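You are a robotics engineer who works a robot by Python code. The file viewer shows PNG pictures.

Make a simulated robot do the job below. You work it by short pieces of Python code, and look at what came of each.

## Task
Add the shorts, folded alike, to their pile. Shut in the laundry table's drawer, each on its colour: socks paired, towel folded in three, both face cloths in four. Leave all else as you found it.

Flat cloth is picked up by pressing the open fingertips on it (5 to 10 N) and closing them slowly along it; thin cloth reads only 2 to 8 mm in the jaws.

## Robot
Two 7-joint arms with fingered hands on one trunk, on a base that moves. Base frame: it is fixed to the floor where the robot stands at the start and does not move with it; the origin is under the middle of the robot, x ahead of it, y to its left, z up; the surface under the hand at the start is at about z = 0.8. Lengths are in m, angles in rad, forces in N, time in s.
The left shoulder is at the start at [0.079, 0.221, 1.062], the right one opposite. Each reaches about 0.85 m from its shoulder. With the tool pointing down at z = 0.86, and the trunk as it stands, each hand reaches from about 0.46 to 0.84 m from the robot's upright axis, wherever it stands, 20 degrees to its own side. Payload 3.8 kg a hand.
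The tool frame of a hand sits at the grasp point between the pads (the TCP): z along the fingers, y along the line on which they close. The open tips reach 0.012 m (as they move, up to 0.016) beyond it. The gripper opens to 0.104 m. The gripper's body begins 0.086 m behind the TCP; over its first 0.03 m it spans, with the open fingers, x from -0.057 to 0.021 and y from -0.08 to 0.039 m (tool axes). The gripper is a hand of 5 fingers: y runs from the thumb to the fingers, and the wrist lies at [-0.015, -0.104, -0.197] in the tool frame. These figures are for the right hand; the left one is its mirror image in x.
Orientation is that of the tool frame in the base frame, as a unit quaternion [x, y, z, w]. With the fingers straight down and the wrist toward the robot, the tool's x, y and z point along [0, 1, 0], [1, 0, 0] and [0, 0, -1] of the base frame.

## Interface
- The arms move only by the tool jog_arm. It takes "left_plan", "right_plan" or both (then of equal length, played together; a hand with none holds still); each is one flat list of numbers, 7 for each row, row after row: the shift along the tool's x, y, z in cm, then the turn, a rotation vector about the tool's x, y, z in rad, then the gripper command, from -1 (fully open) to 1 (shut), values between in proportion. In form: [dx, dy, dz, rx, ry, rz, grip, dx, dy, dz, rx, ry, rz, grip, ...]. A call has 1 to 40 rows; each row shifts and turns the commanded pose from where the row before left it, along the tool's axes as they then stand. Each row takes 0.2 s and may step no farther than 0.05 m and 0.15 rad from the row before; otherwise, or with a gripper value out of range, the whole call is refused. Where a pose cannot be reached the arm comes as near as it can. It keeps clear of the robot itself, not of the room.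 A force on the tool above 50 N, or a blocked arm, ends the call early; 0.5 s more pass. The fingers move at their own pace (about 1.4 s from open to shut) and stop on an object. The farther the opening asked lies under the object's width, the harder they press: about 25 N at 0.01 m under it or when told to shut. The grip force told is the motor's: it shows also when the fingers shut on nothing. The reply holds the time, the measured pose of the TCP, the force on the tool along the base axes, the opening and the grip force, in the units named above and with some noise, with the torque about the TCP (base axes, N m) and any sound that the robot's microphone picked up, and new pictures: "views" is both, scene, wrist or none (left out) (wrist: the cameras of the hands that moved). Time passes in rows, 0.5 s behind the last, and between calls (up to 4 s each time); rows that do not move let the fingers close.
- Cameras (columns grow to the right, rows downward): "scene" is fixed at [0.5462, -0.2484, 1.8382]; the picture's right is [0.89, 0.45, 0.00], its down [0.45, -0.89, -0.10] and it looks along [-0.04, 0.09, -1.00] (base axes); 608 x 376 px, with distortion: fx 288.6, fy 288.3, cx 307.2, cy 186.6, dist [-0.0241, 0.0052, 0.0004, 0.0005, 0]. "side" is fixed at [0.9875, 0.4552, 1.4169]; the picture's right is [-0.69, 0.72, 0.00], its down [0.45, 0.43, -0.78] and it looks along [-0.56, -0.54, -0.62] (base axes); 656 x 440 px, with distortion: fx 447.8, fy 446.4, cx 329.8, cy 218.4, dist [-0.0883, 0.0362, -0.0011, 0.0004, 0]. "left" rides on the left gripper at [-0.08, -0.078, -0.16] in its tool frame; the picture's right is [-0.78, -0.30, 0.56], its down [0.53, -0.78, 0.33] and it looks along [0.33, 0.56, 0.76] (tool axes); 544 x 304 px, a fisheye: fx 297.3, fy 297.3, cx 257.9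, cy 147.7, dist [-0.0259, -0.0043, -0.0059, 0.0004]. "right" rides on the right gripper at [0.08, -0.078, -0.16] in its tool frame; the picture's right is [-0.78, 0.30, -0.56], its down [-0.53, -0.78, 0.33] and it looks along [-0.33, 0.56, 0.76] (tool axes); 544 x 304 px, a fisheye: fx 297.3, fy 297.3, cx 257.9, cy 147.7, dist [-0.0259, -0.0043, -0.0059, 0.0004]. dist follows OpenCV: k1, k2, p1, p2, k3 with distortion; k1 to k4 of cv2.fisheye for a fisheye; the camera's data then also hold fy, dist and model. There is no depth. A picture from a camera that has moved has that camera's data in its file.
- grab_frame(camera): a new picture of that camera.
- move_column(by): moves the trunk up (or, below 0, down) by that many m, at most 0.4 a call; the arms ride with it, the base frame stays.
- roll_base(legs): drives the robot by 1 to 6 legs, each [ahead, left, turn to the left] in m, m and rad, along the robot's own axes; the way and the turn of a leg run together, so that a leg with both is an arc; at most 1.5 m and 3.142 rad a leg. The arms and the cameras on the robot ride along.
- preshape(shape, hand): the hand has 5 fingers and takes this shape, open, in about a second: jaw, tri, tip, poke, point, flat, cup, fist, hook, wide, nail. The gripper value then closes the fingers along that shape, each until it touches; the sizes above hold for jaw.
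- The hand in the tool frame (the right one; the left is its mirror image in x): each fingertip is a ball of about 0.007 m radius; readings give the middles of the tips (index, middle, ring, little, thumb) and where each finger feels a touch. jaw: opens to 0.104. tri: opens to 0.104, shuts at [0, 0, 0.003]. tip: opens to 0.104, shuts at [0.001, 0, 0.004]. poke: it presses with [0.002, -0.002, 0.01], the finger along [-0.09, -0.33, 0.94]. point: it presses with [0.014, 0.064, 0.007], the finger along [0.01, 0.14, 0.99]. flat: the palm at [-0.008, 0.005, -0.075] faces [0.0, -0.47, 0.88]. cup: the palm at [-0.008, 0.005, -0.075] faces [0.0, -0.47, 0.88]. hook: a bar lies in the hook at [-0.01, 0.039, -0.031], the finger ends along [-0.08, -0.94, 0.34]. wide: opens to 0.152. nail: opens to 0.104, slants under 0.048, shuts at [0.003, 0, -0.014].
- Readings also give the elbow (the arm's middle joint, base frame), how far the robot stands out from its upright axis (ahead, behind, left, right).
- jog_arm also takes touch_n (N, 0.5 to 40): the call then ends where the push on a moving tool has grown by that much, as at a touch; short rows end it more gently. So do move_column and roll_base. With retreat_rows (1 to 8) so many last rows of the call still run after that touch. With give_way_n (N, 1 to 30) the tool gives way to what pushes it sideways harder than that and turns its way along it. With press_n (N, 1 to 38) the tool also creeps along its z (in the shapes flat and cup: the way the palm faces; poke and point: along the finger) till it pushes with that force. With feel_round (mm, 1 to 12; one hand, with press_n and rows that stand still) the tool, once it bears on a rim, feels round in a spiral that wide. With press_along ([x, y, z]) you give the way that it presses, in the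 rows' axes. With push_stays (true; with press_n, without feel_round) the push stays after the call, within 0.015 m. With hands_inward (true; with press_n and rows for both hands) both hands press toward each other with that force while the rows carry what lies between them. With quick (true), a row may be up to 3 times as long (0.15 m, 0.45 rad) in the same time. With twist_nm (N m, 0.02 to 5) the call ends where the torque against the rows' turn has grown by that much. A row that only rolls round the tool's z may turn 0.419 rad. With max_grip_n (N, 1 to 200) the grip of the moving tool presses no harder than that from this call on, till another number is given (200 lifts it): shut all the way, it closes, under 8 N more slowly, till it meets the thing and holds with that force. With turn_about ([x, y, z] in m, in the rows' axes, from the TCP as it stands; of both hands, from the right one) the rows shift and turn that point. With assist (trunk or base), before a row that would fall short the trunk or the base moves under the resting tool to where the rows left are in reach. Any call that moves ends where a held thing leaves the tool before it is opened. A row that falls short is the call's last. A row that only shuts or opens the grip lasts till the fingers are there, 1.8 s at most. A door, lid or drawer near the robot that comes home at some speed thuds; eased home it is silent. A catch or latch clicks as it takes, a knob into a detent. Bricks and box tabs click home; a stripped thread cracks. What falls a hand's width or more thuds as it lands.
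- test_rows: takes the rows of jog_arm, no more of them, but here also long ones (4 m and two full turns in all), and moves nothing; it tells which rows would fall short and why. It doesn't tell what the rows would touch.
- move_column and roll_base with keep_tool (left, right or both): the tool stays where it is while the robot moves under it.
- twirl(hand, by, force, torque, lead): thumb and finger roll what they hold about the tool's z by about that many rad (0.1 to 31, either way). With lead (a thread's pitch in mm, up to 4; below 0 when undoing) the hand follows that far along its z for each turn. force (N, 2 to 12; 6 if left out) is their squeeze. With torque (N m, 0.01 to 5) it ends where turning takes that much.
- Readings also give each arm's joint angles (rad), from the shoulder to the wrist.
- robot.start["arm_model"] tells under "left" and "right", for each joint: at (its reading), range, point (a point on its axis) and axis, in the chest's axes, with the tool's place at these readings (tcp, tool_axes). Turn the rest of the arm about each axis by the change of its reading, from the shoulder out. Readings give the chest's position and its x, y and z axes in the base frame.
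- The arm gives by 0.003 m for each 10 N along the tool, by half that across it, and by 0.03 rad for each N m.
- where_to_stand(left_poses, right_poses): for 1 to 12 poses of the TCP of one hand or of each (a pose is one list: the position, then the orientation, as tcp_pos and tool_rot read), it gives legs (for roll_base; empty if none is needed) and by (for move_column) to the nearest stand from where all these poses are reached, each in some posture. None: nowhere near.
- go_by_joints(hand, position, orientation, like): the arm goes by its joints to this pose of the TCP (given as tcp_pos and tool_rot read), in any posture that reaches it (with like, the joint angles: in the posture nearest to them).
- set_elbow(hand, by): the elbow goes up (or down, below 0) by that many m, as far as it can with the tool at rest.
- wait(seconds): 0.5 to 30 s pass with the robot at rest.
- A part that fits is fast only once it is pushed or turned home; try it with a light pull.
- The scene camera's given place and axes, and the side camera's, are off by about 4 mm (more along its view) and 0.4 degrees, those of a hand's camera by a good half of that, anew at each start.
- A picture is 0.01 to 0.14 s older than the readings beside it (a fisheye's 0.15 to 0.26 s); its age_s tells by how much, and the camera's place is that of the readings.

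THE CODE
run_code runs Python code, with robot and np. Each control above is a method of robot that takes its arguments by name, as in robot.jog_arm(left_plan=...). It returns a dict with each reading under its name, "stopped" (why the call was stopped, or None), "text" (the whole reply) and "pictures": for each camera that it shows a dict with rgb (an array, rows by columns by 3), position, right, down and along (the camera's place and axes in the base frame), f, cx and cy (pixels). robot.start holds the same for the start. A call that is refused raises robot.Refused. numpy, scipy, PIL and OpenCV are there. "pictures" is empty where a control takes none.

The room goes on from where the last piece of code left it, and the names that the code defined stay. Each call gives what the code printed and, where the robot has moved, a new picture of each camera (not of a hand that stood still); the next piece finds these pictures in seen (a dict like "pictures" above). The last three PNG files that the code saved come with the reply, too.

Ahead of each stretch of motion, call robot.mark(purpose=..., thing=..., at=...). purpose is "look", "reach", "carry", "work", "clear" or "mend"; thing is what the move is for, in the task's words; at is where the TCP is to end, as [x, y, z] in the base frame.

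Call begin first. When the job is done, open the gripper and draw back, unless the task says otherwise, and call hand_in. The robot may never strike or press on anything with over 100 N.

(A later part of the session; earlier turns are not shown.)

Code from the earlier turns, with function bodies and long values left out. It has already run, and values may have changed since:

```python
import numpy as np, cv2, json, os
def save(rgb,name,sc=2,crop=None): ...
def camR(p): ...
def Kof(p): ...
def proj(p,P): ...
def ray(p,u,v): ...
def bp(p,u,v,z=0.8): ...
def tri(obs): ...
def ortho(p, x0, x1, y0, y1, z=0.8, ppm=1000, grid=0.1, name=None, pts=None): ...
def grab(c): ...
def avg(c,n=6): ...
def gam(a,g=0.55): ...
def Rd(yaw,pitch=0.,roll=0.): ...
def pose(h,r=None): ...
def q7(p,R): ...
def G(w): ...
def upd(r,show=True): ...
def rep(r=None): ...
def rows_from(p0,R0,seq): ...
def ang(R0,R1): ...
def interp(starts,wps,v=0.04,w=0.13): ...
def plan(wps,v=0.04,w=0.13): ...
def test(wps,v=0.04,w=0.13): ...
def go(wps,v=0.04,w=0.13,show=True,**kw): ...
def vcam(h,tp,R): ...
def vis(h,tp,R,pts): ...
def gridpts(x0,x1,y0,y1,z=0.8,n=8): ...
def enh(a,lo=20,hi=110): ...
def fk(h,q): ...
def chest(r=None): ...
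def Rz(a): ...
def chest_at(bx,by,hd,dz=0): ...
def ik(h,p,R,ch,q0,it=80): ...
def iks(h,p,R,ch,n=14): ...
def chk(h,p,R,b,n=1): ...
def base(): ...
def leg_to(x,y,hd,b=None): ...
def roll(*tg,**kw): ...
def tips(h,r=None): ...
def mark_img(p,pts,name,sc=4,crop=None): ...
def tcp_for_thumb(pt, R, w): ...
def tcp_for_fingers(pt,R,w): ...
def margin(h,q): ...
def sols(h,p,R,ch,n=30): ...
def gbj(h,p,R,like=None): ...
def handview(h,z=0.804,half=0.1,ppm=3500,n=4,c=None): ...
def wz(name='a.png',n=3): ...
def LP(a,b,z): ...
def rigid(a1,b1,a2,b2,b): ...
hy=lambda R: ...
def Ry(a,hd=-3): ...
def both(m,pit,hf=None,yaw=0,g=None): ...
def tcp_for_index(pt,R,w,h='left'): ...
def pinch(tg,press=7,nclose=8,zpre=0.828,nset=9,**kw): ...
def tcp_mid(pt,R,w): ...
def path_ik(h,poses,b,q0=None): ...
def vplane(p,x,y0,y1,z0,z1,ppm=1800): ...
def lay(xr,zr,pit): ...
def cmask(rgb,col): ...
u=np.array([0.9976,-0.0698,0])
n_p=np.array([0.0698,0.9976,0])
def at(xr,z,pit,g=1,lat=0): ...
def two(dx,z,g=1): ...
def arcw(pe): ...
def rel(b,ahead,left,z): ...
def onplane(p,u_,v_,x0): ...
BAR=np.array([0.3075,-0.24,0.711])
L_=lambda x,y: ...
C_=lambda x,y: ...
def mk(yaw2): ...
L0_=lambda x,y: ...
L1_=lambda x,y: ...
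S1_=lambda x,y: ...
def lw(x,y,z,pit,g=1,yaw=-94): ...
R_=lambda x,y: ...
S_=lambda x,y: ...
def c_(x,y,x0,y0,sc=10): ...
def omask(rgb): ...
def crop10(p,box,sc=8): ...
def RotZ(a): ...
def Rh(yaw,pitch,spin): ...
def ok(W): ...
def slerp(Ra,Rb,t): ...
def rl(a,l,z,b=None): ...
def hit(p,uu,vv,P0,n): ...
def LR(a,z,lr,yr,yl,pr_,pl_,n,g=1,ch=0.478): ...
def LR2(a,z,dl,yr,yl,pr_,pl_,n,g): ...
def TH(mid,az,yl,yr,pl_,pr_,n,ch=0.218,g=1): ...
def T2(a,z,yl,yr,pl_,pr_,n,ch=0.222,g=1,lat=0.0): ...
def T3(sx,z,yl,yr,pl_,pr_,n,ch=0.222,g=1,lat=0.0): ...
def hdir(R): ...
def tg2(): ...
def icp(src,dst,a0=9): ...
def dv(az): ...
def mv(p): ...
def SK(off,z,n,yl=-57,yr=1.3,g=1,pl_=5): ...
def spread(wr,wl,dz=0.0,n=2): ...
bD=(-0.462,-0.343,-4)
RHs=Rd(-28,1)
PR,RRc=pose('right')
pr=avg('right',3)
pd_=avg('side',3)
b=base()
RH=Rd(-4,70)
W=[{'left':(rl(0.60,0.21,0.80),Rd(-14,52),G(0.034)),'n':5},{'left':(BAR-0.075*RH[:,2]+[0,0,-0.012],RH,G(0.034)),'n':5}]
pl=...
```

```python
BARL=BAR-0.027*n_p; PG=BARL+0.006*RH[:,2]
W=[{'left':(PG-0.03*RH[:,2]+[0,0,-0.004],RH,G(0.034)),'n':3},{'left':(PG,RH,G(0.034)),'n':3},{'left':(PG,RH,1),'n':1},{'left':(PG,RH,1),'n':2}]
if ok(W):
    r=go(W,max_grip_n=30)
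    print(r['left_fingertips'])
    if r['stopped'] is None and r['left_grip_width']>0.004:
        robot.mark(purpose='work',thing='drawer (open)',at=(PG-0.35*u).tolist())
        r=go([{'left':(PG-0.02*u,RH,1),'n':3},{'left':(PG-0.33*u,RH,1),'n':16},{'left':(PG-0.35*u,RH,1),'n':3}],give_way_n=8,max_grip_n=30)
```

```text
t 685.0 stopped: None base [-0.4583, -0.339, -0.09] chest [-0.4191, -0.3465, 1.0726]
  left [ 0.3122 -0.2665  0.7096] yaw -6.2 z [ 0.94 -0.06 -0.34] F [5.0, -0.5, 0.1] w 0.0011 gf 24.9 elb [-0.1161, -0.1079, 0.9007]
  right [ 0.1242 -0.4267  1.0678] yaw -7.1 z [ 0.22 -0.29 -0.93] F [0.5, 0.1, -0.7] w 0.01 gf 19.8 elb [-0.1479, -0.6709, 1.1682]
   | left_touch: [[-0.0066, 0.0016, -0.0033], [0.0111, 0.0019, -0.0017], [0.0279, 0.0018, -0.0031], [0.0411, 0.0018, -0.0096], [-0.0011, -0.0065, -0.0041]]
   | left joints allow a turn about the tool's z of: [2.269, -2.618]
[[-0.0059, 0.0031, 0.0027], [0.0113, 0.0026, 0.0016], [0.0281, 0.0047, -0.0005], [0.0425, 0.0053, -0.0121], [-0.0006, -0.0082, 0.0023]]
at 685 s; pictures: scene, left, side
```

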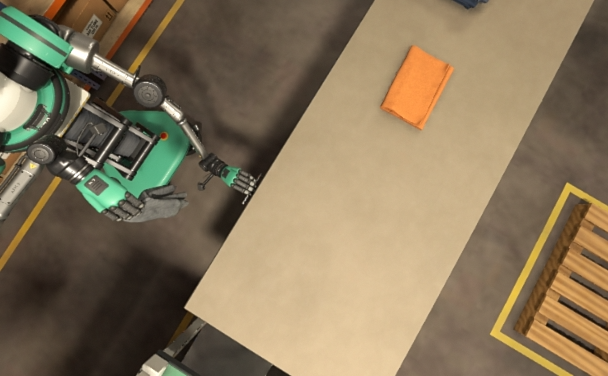

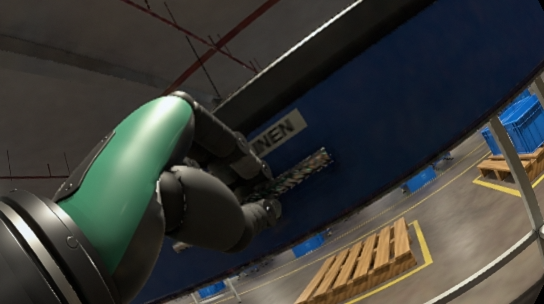

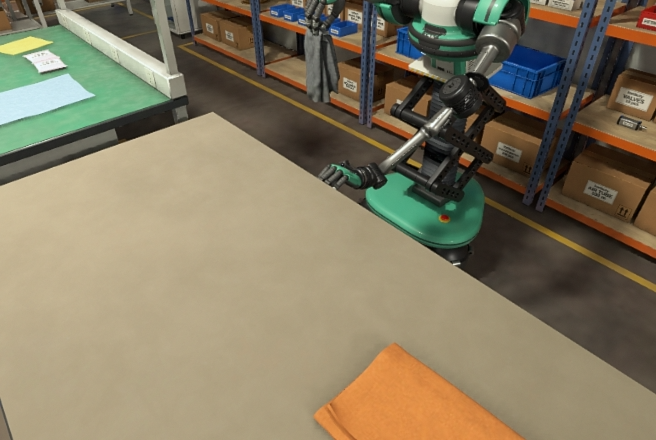

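```python
robot.mark(purpose='work',thing='drawer (open)',at=(PG-0.35*u).tolist())
r=go([{'left':(PG-0.02*u,RH,1),'n':3},{'left':(PG-0.33*u,RH,1),'n':16},{'left':(PG-0.35*u,RH,1),'n':3}],give_way_n=8,max_grip_n=30)
ps=avg('scene',4)
ortho(ps,-0.10,0.42,-0.72,0.28,z=0.678,ppm=1500,grid=0.05,name='s.png');
```

```text
t 689.5 stopped: None base [-0.4584, -0.339, -0.09] chest [-0.42, -0.3477, 1.0714]
  left [-0.021  -0.24    0.7091] yaw -5.4 z [ 0.94 -0.06 -0.34] F [3.7, 2.3, 0.3] w 0.0008 gf 24.4 elb [-0.1982, 0.0407, 0.8857]
  right [ 0.124  -0.4279  1.0687] yaw -7.1 z [ 0.22 -0.29 -0.93] F [-0.4, -0.1, -0.1] w 0.01 gf 20.0 elb [-0.1479, -0.6709, 1.1682]
   | left_touch: [[-0.0057, 0.0018, -0.0037], [0.0112, 0.0008, -0.0025], [0.0275, 0.0023, -0.003], [0.0431, 0.0017, -0.0098], [-0.001, -0.0066, -0.005]]
   | left hand out of reach, approached as far as the arm can: row 20 (row 20: the arm would meet the robot's body; short by 0.004 m and 0.0 rad)
   | left joints allow a turn about the tool's z of: [4.538, 0.0]
at 690 s; pictures: scene, left, side, s.png
```

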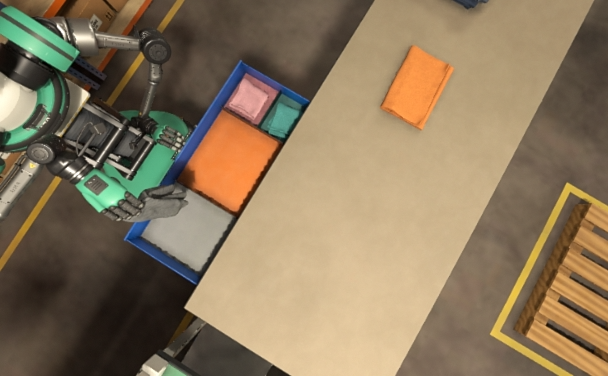

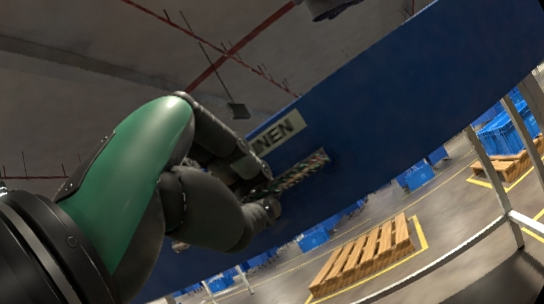

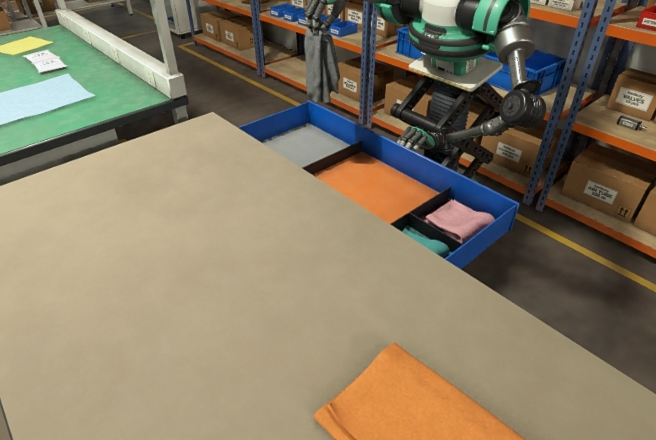

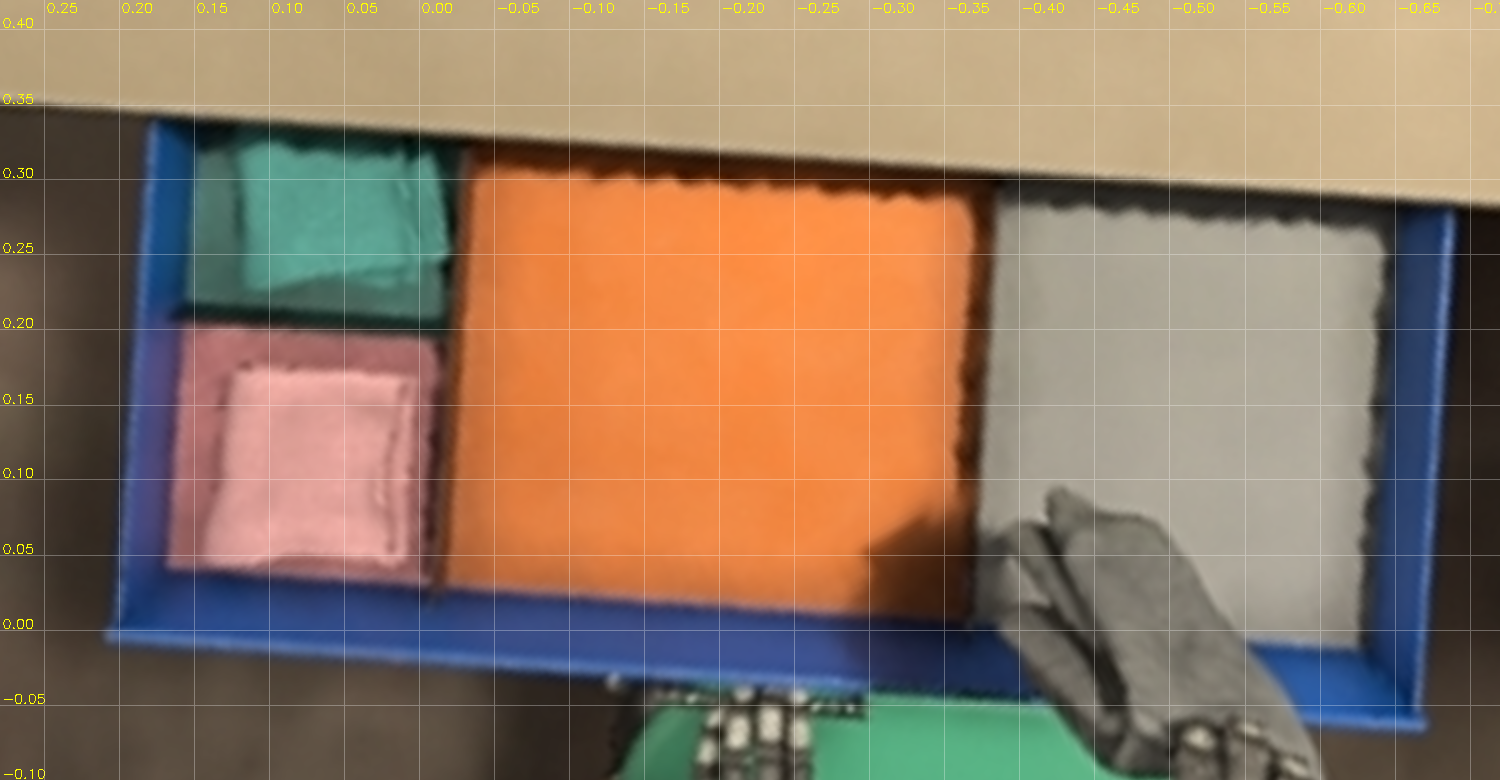

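```python
PL,RLc=pose('left'); PR,RRc=pose('right')
W=[{'left':(PL,RH,G(0.036)),'right':(np.array([0.16,-0.46,1.05]),Rd(-7,14,-15),1),'n':4},
   {'left':(PL+0.045*n_p-0.004*u,RH,G(0.036)),'right':(np.array([0.22,-0.49,1.02]),Rd(-7,12,-15),1),'n':3},
   {'left':(PL+0.088*n_p-0.03*u,RH,G(0.036)),'right':(np.array([0.255,-0.505,0.985]),Rd(-7,10,-15),1),'n':3},
   {'left':(PL+0.11*n_p-0.035*u+[0,0,0.075],Rd(-14,58),G(0.04)),'right':(np.array([0.272,-0.51,0.955]),Rd(-7,8,-15),1),'n':4},
   {'left':(rl(0.50,0.26,0.89),Rd(-24,30),G(0.05)),'right':(np.array([0.278,-0.51,0.925]),Rd(-7,7,-15),1),'n':5}]
if ok(W):
    robot.mark(purpose='carry',thing='socks (to the grey compartment)',at=[0.085,-0.525,0.708])
    r=go(W,max_grip_n=20)
```

```text
t 693.4 stopped: None base [-0.4584, -0.339, -0.09] chest [-0.4207, -0.3459, 1.0732]
  left [ 0.0015 -0.1296  0.8325] yaw -19.0 z [ 0.67 -0.24 -0.7 ] F [0.1, -0.6, 0.3] w 0.0444 gf 0.1 elb [-0.3733, 0.1637, 1.0826]
  right [ 0.276  -0.5083  0.9389] yaw -7.2 z [ 0.09 -0.27 -0.96] F [0.4, -0.1, -1.2] w 0.0099 gf 20.3 elb [-0.1195, -0.6395, 1.0955]
   | left hand out of reach, approached as far as the arm can: row 17 (row 17: joint 4 at its end (1 is at the shoulder); short by 0.02 m and 0.07 rad)
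   | left joints allow a turn about the tool's z of: [0.873, 0.0]
   | right joints allow a turn about the tool's z of: [0.698, -1.047]
at 693 s; pictures: scene, right, left, side
```

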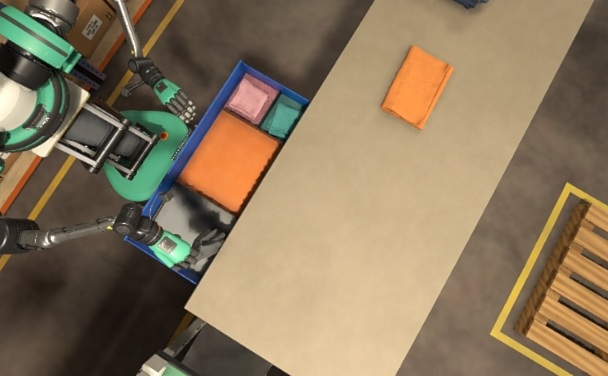

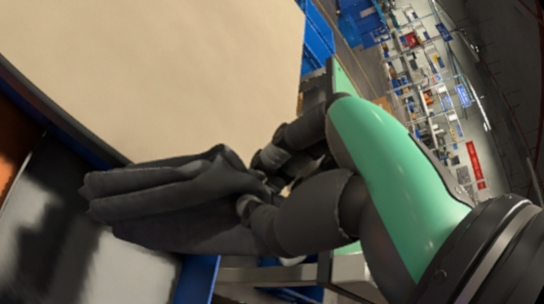

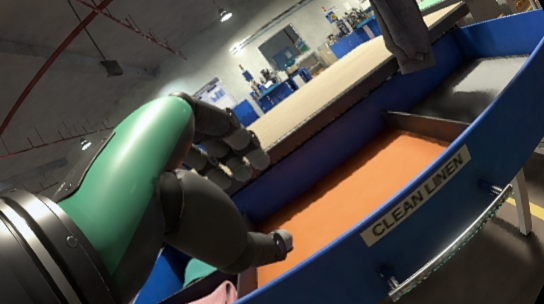

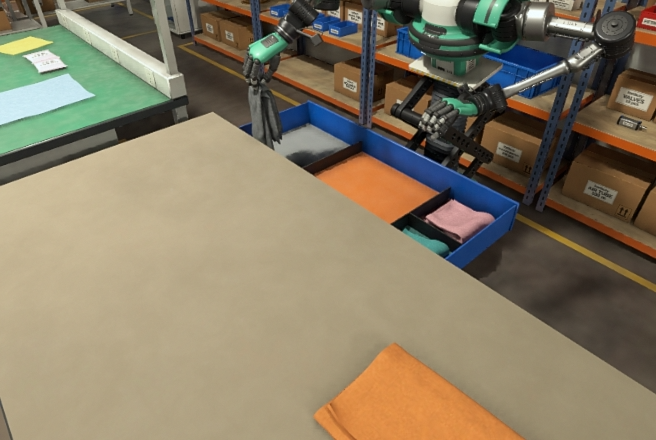

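```python
pl=avg('left',4); pr=avg('right',4); ps=avg('scene',4)
PR,_=pose('right')
pts=[np.r_[PR[:2],0.73],np.r_[PR[:2],0.678]]
save(gam(pl['rgb'],0.55),'l.png',8,crop=(360,0,500,120)); save(gam(pr['rgb'],0.5),'r.png',6,crop=(40,120,270,290))
ortho(ps,0.10,0.40,-0.68,-0.32,z=0.735,ppm=3000,grid=0.05,name='s.png');
print([np.round(proj(p,np.array(pts)),1) for p in (pl,pr)])
```

```text
[array([[438.4,  70.9],
       [450.3,  93.7]]), array([[117.3, 227. ],
       [102.1, 229.4]])]
at 694 s; pictures: l.png, r.png, s.png
```

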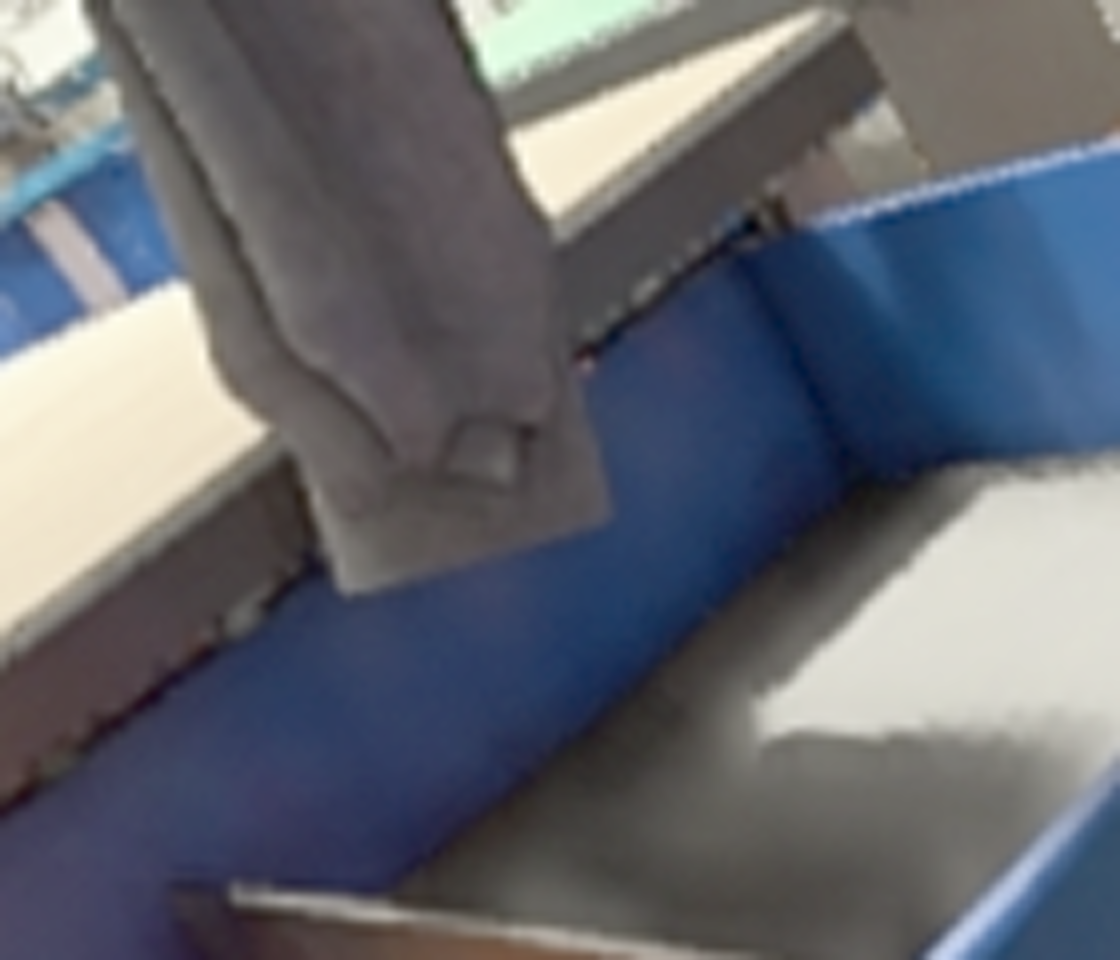

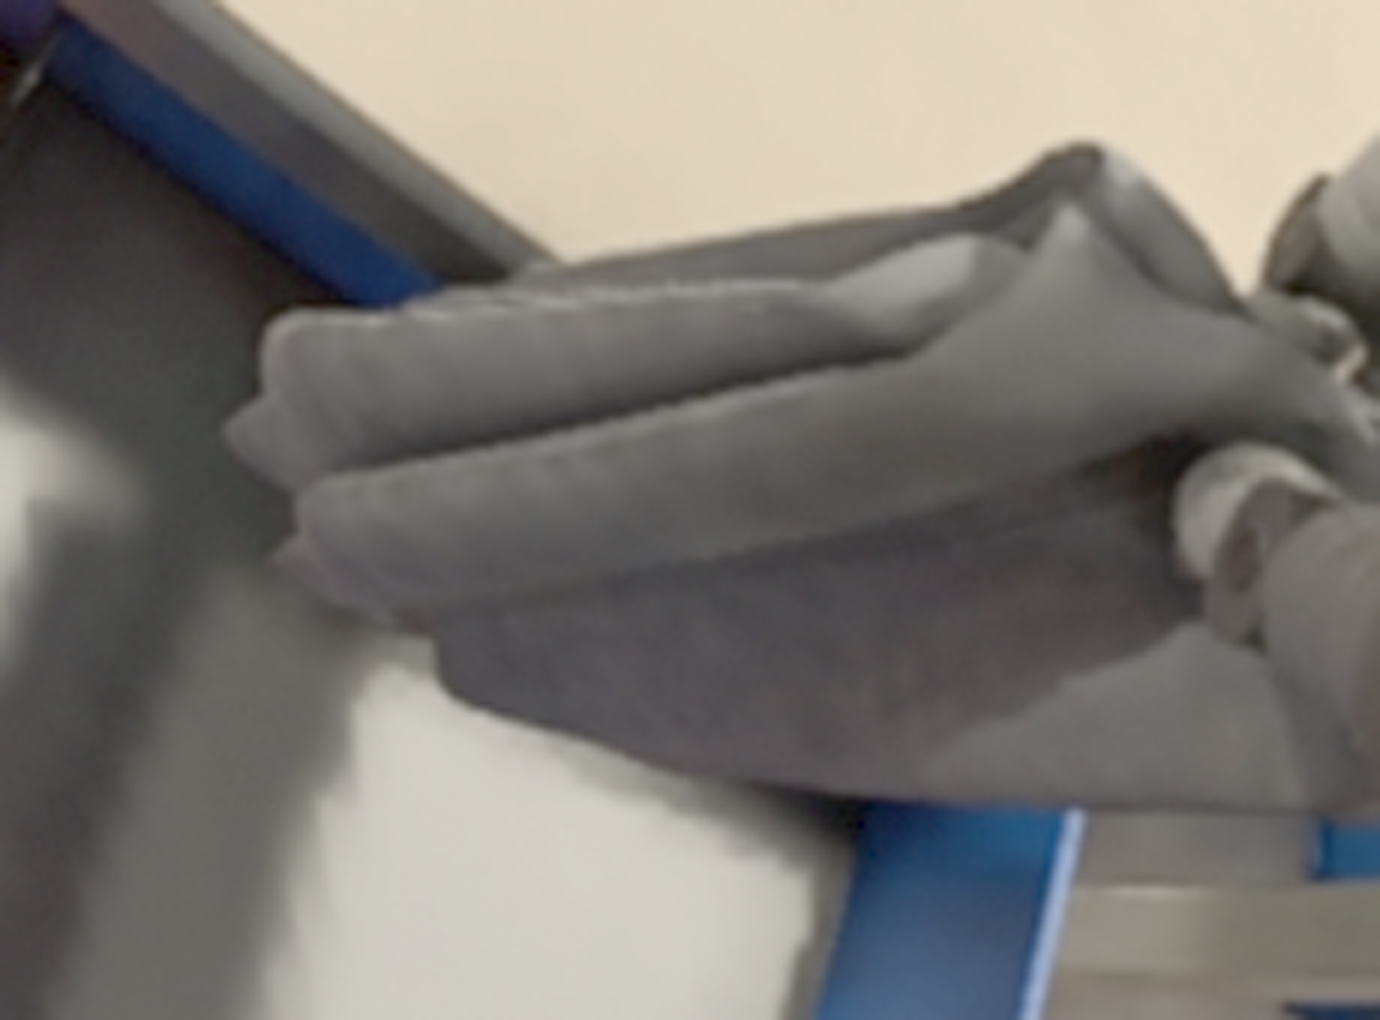

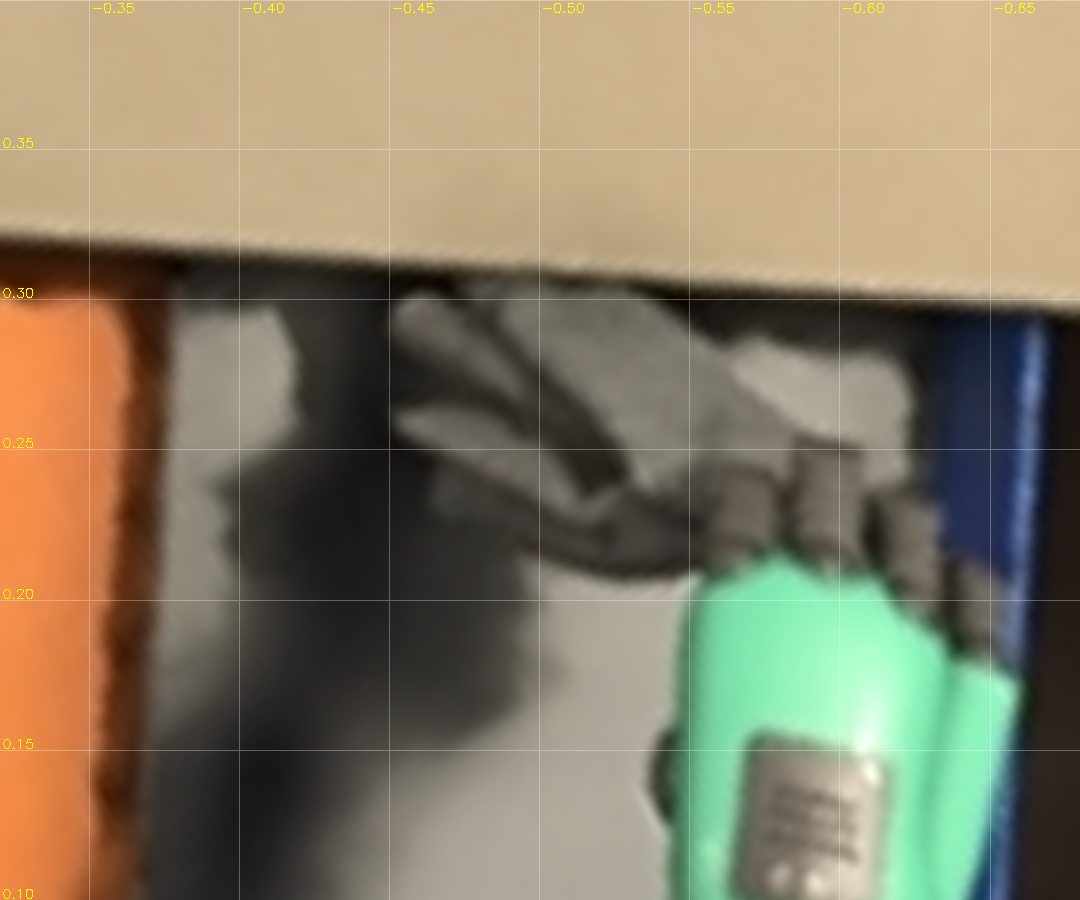

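```python
S0=np.array([0.290,-0.475]); S1=np.array([0.075,-0.545]); dS=(S1-S0)/np.linalg.norm(S1-S0); LS=np.linalg.norm(S1-S0)
W=[]
for t,z,yaw,pit,rol,n in [(0,0.90,8,6,-16,4),(0.006,0.88,10,5,-16,2),(0.028,0.858,10,4,-15,3),(0.075,0.83,8,2,-12,3),(0.13,0.79,4,0,-8,3),(0.18,0.748,0,-4,-4,3),(0.212,0.72,-3,-7,-1,3),(LS,0.709,-4,-8,0,2)]:
    W.append({'right':(np.r_[S0+dS*t,z],Rd(yaw,pit,rol),1),'n':n})
if ok(W):
    robot.mark(purpose='carry',thing='socks (into the grey compartment)',at=np.r_[S1,0.709].tolist())
    r=go(W,max_grip_n=20)
pr=avg('right',3); ps=avg('scene',4); pd_=avg('side',3)
save(gam(pr['rgb'],0.55),'r.png',3); save(gam(pd_['rgb'],0.6),'d.png',8,crop=(235,80,385,190))
ortho(ps,-0.05,0.36,-0.68,-0.32,z=0.69,ppm=2500,grid=0.05,name='s.png');
```

```text
t 699.2 stopped: None base [-0.4584, -0.339, -0.09] chest [-0.421, -0.346, 1.0734]
  left [ 0.0027 -0.1284  0.8301] yaw -18.8 z [ 0.67 -0.24 -0.7 ] F [0.1, -0.5, -0.4] w 0.0444 gf 0.0 elb [-0.372, 0.164, 1.0797]
  right [ 0.0736 -0.5458  0.708 ] yaw -3.8 z [-0.14  0.01 -0.99] F [-0.3, 0.0, -0.6] w 0.009 gf 19.8 elb [-0.2167, -0.7904, 1.0033]
   | right joints allow a turn about the tool's z of: [2.618, -2.618]
at 699 s; pictures: scene, right, side, r.png, d.png, s.png
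```

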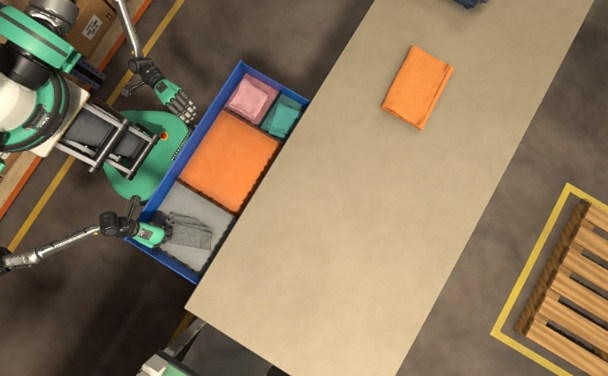

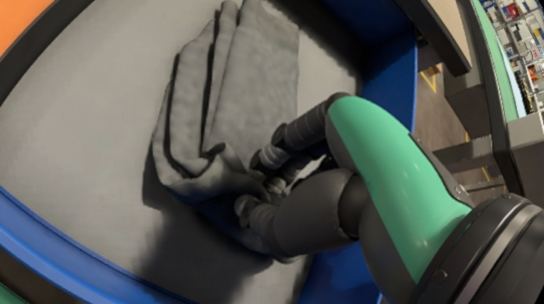

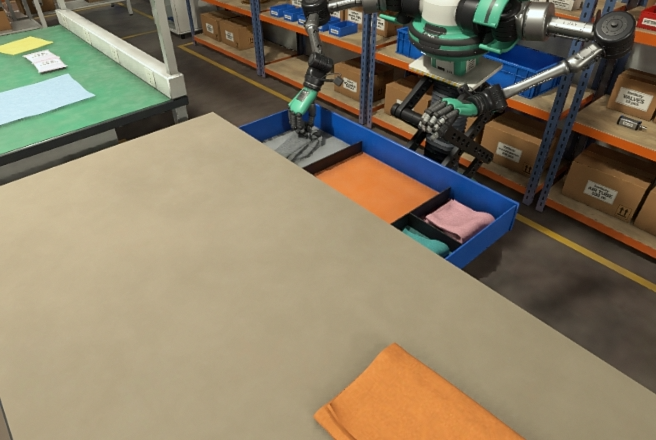

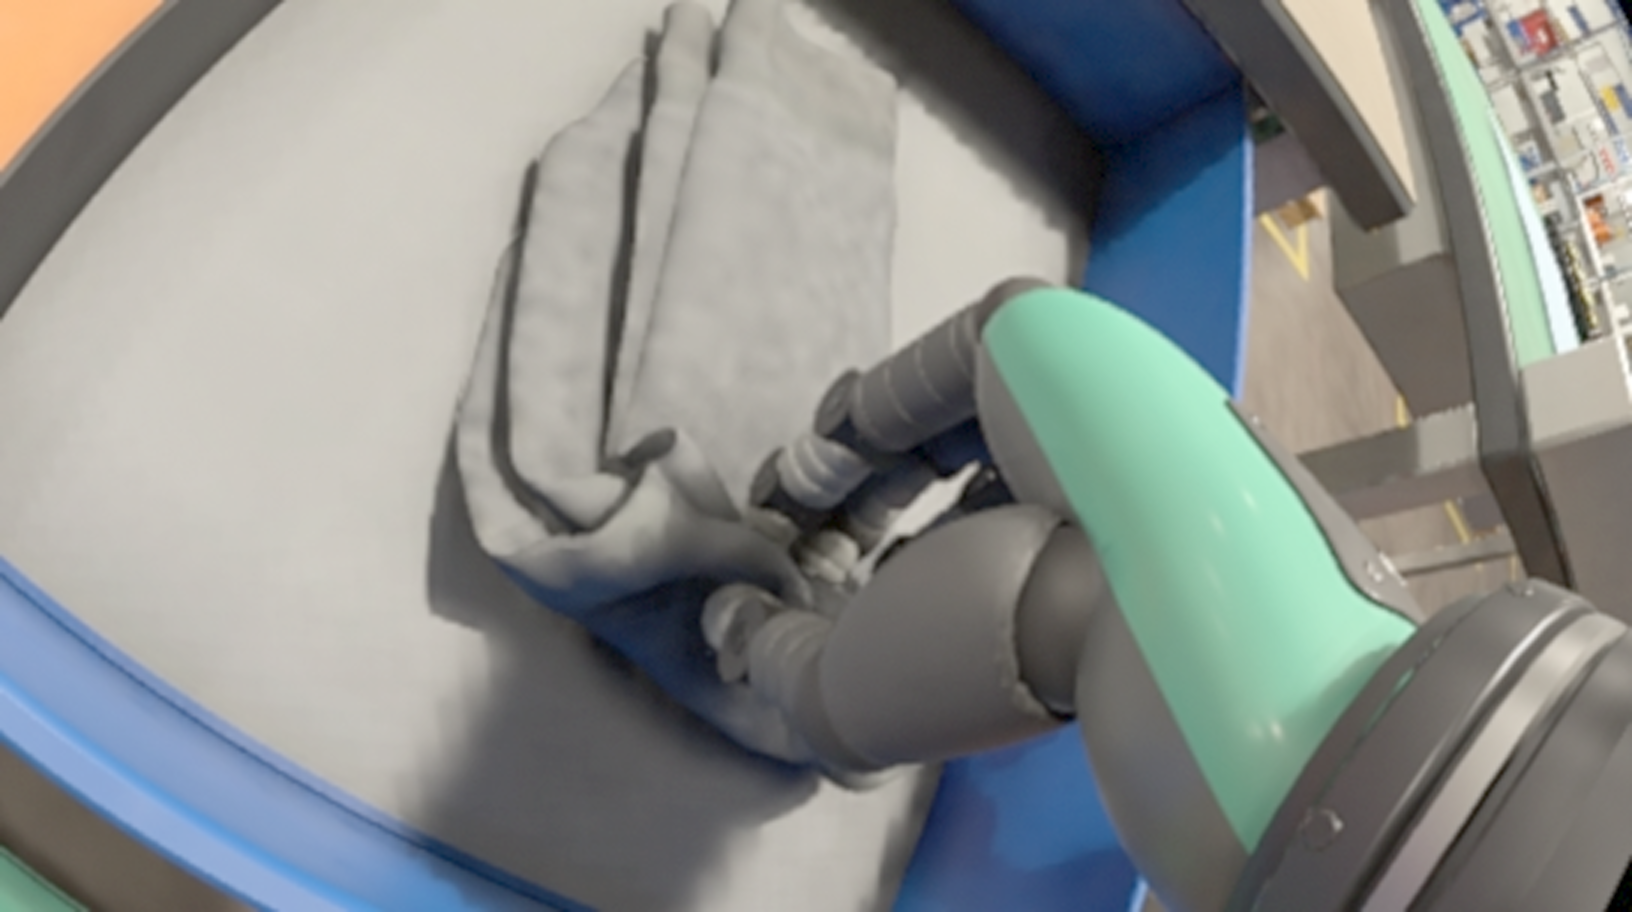

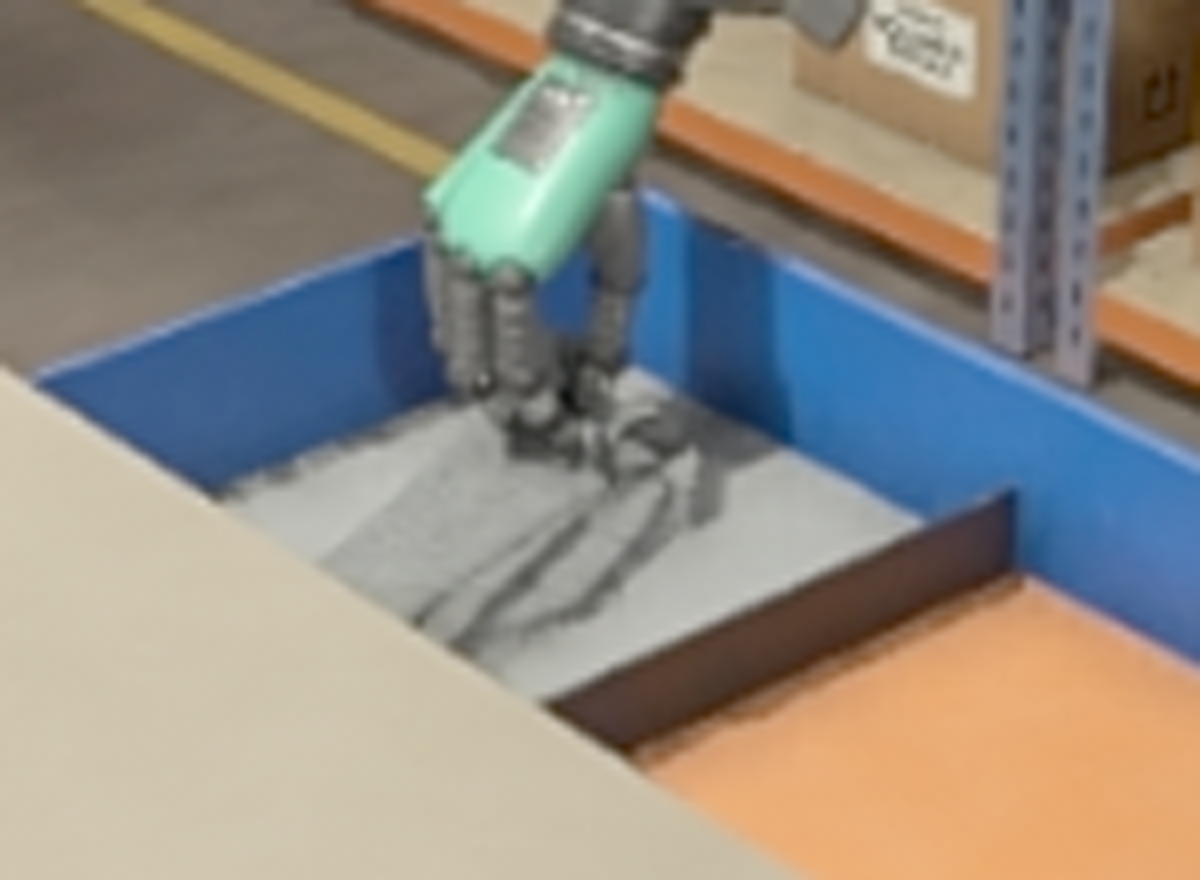

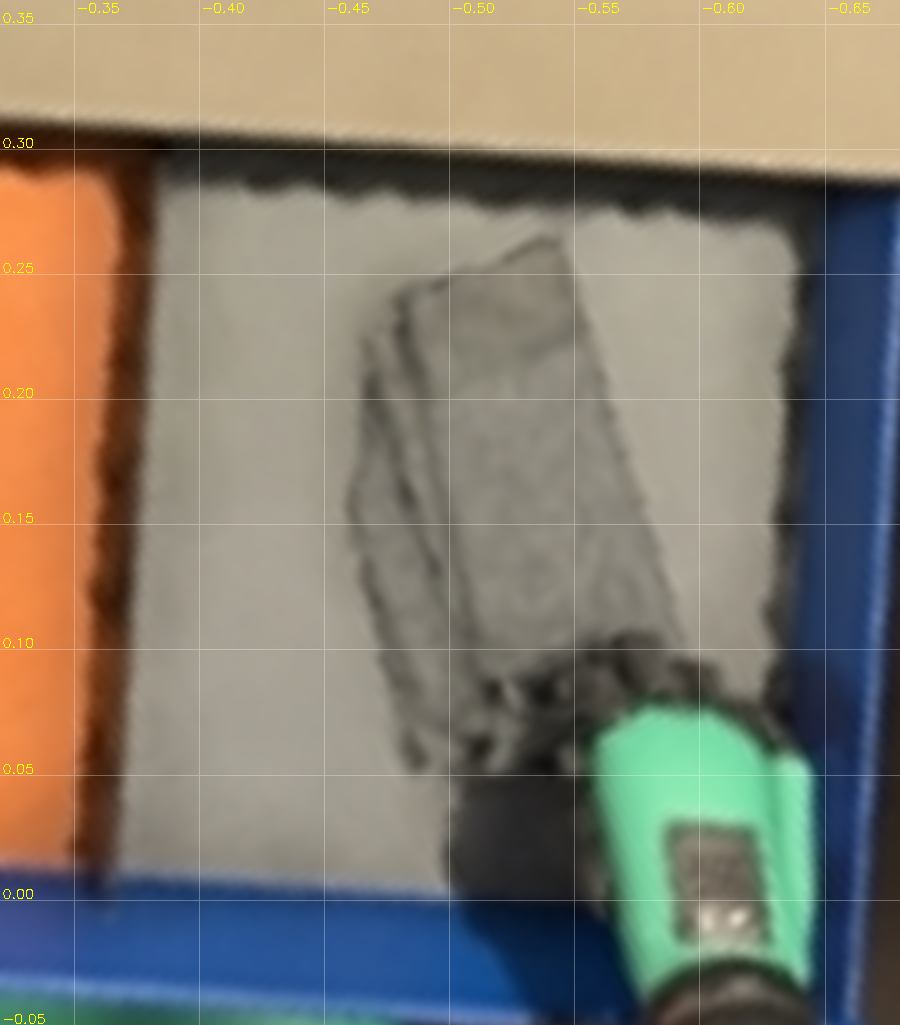

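```python
PR,RRc=pose('right')
W=[{'right':(PR+[0.002,0.004,0.003],RRc,G(0.042)),'n':4},{'right':(PR+[0.004,0.006,0.06],Rd(-4,-4),G(0.042)),'n':3}]
robot.mark(purpose='clear',thing='socks',at=(PR+[0,0,0.2]).tolist())
if ok(W): r=go(W)
pr=avg('right',3); pd_=avg('side',3)
save(gam(pr['rgb'],0.55),'r.png',3); save(gam(pd_['rgb'],0.6),'d.png',8,crop=(235,80,385,190))
```

```text
t 701.1 stopped: None base [-0.4584, -0.339, -0.09] chest [-0.4213, -0.3466, 1.0727]
  left [ 0.0027 -0.1285  0.83  ] yaw -19.2 z [ 0.67 -0.24 -0.7 ] F [-0.1, -0.4, -1.1] w 0.0444 gf 0.0 elb [-0.372, 0.164, 1.0797]
  right [ 0.0788 -0.541   0.7661] yaw -4.1 z [-0.07  0.01 -1.  ] F [0.8, 0.4, 1.1] w 0.0398 gf 0.0 elb [-0.2228, -0.7984, 1.0208]
   | right joints allow a turn about the tool's z of: [2.269, -3.491]
at 701 s; pictures: scene, right, side, r.png, d.png
```

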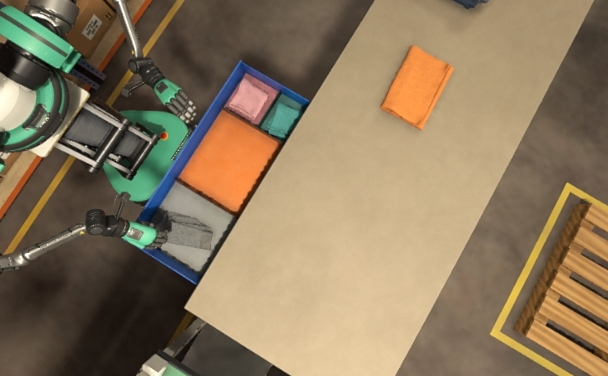

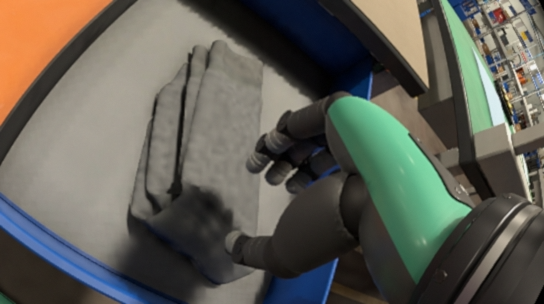

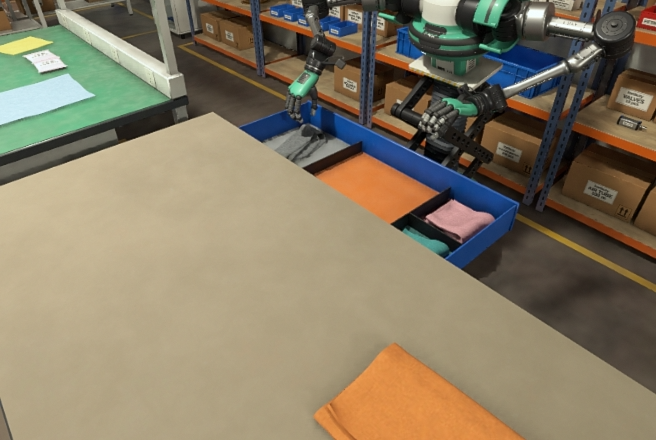

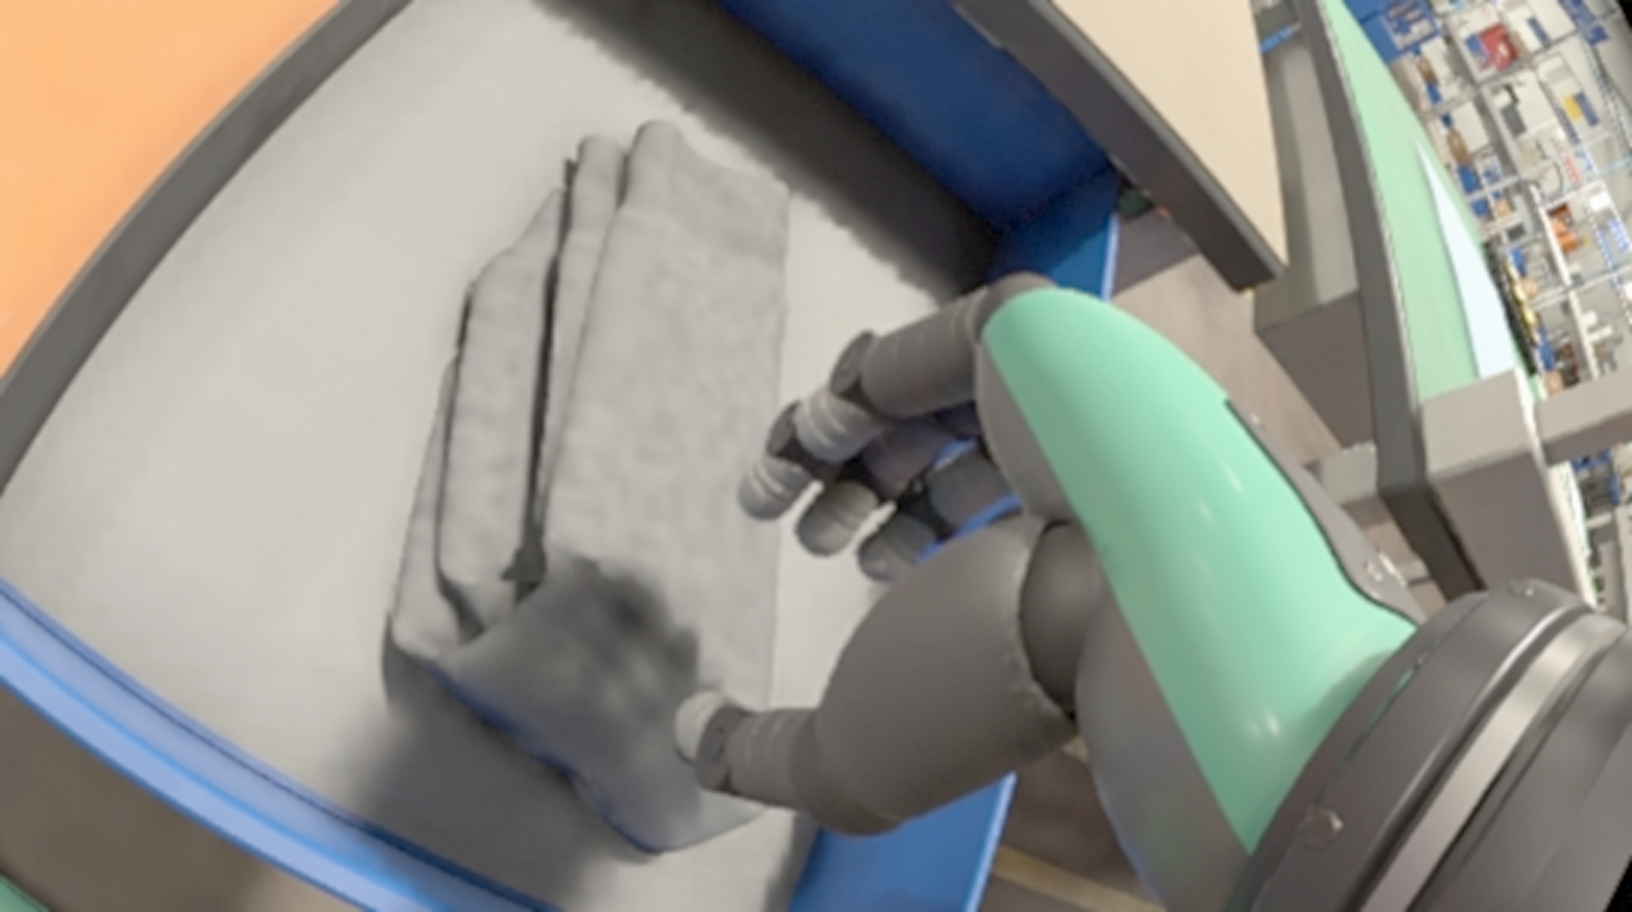

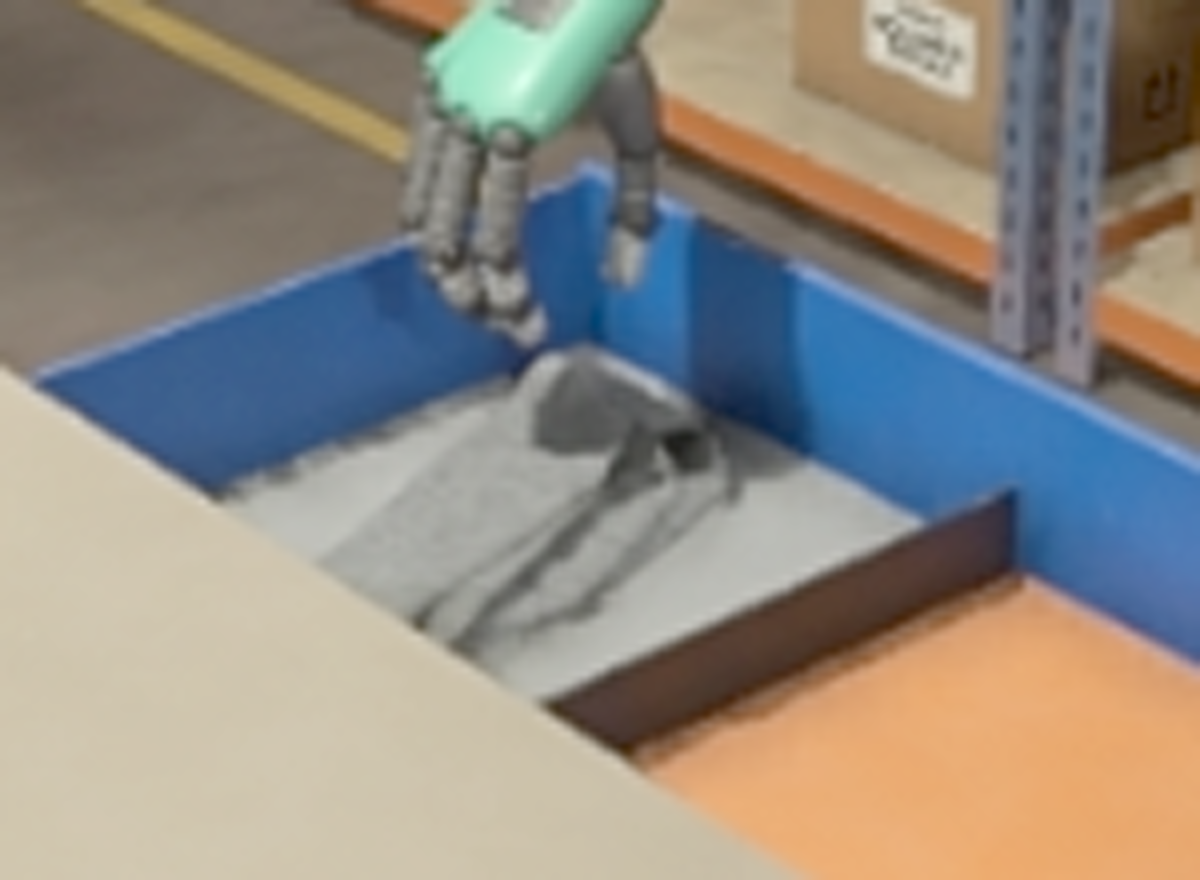

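```python
W=[{'left':(rl(0.54,0.20,0.86),Rd(-20,32),G(0.05)),'right':(rl(0.56,-0.14,0.85),Rd(2,2),G(0.05)),'n':4},
   {'left':(rl(0.63,0.115,0.90),Rd(-15,12),G(0.06)),'right':(rl(0.63,-0.115,0.90),Rd(5,10),G(0.06)),'n':5}]
if ok(W):
    robot.mark(purpose='reach',thing='towel (folded)',at=[0.62,0.362,0.82])
    r=go(W)
    if r['stopped'] is None:
        r=roll((-0.34,0.36,-4),(-0.10,0.415,-3))
ps=avg('scene',4)
ortho(ps,-0.08,0.42,-0.72,0.28,z=0.69,ppm=1500,grid=0.05,name='s.png');
```

```text
t 703.4 stopped: None base [-0.4584, -0.339, -0.09] chest [-0.4204, -0.3474, 1.0721]
  left [ 0.1808 -0.2781  0.9018] yaw -14.8 z [ 0.2  -0.05 -0.98] F [-0.2, -0.2, 0.2] w 0.0592 gf 0.1 elb [-0.1316, 0.0483, 1.0427]
  right [ 0.1568 -0.5099  0.9017] yaw 5.1 z [ 0.17  0.02 -0.98] F [-0.1, 1.0, 0.3] w 0.0608 gf 0.0 elb [-0.1983, -0.782, 1.0634]
   | left joints allow a turn about the tool's z of: [2.618, -2.618]
   | right joints allow a turn about the tool's z of: [2.618, -2.443]
t 710.0 stopped: None base [-0.1074, 0.4064, -0.045] chest [-0.0665, 0.4061, 1.0722]
  left [0.5305 0.5006 0.901 ] yaw -12.3 z [ 0.2  -0.04 -0.98] F [-0.2, -0.5, -0.1] w 0.0589 gf 0.0 elb [0.2049, 0.8135, 1.0422]
  right [0.5151 0.2683 0.9003] yaw 7.7 z [ 0.17  0.02 -0.98] F [0.6, 0.1, 0.9] w 0.0608 gf 0.0 elb [0.1717, -0.0182, 1.0655]
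at 710 s; pictures: scene, right, left, side, s.png
```

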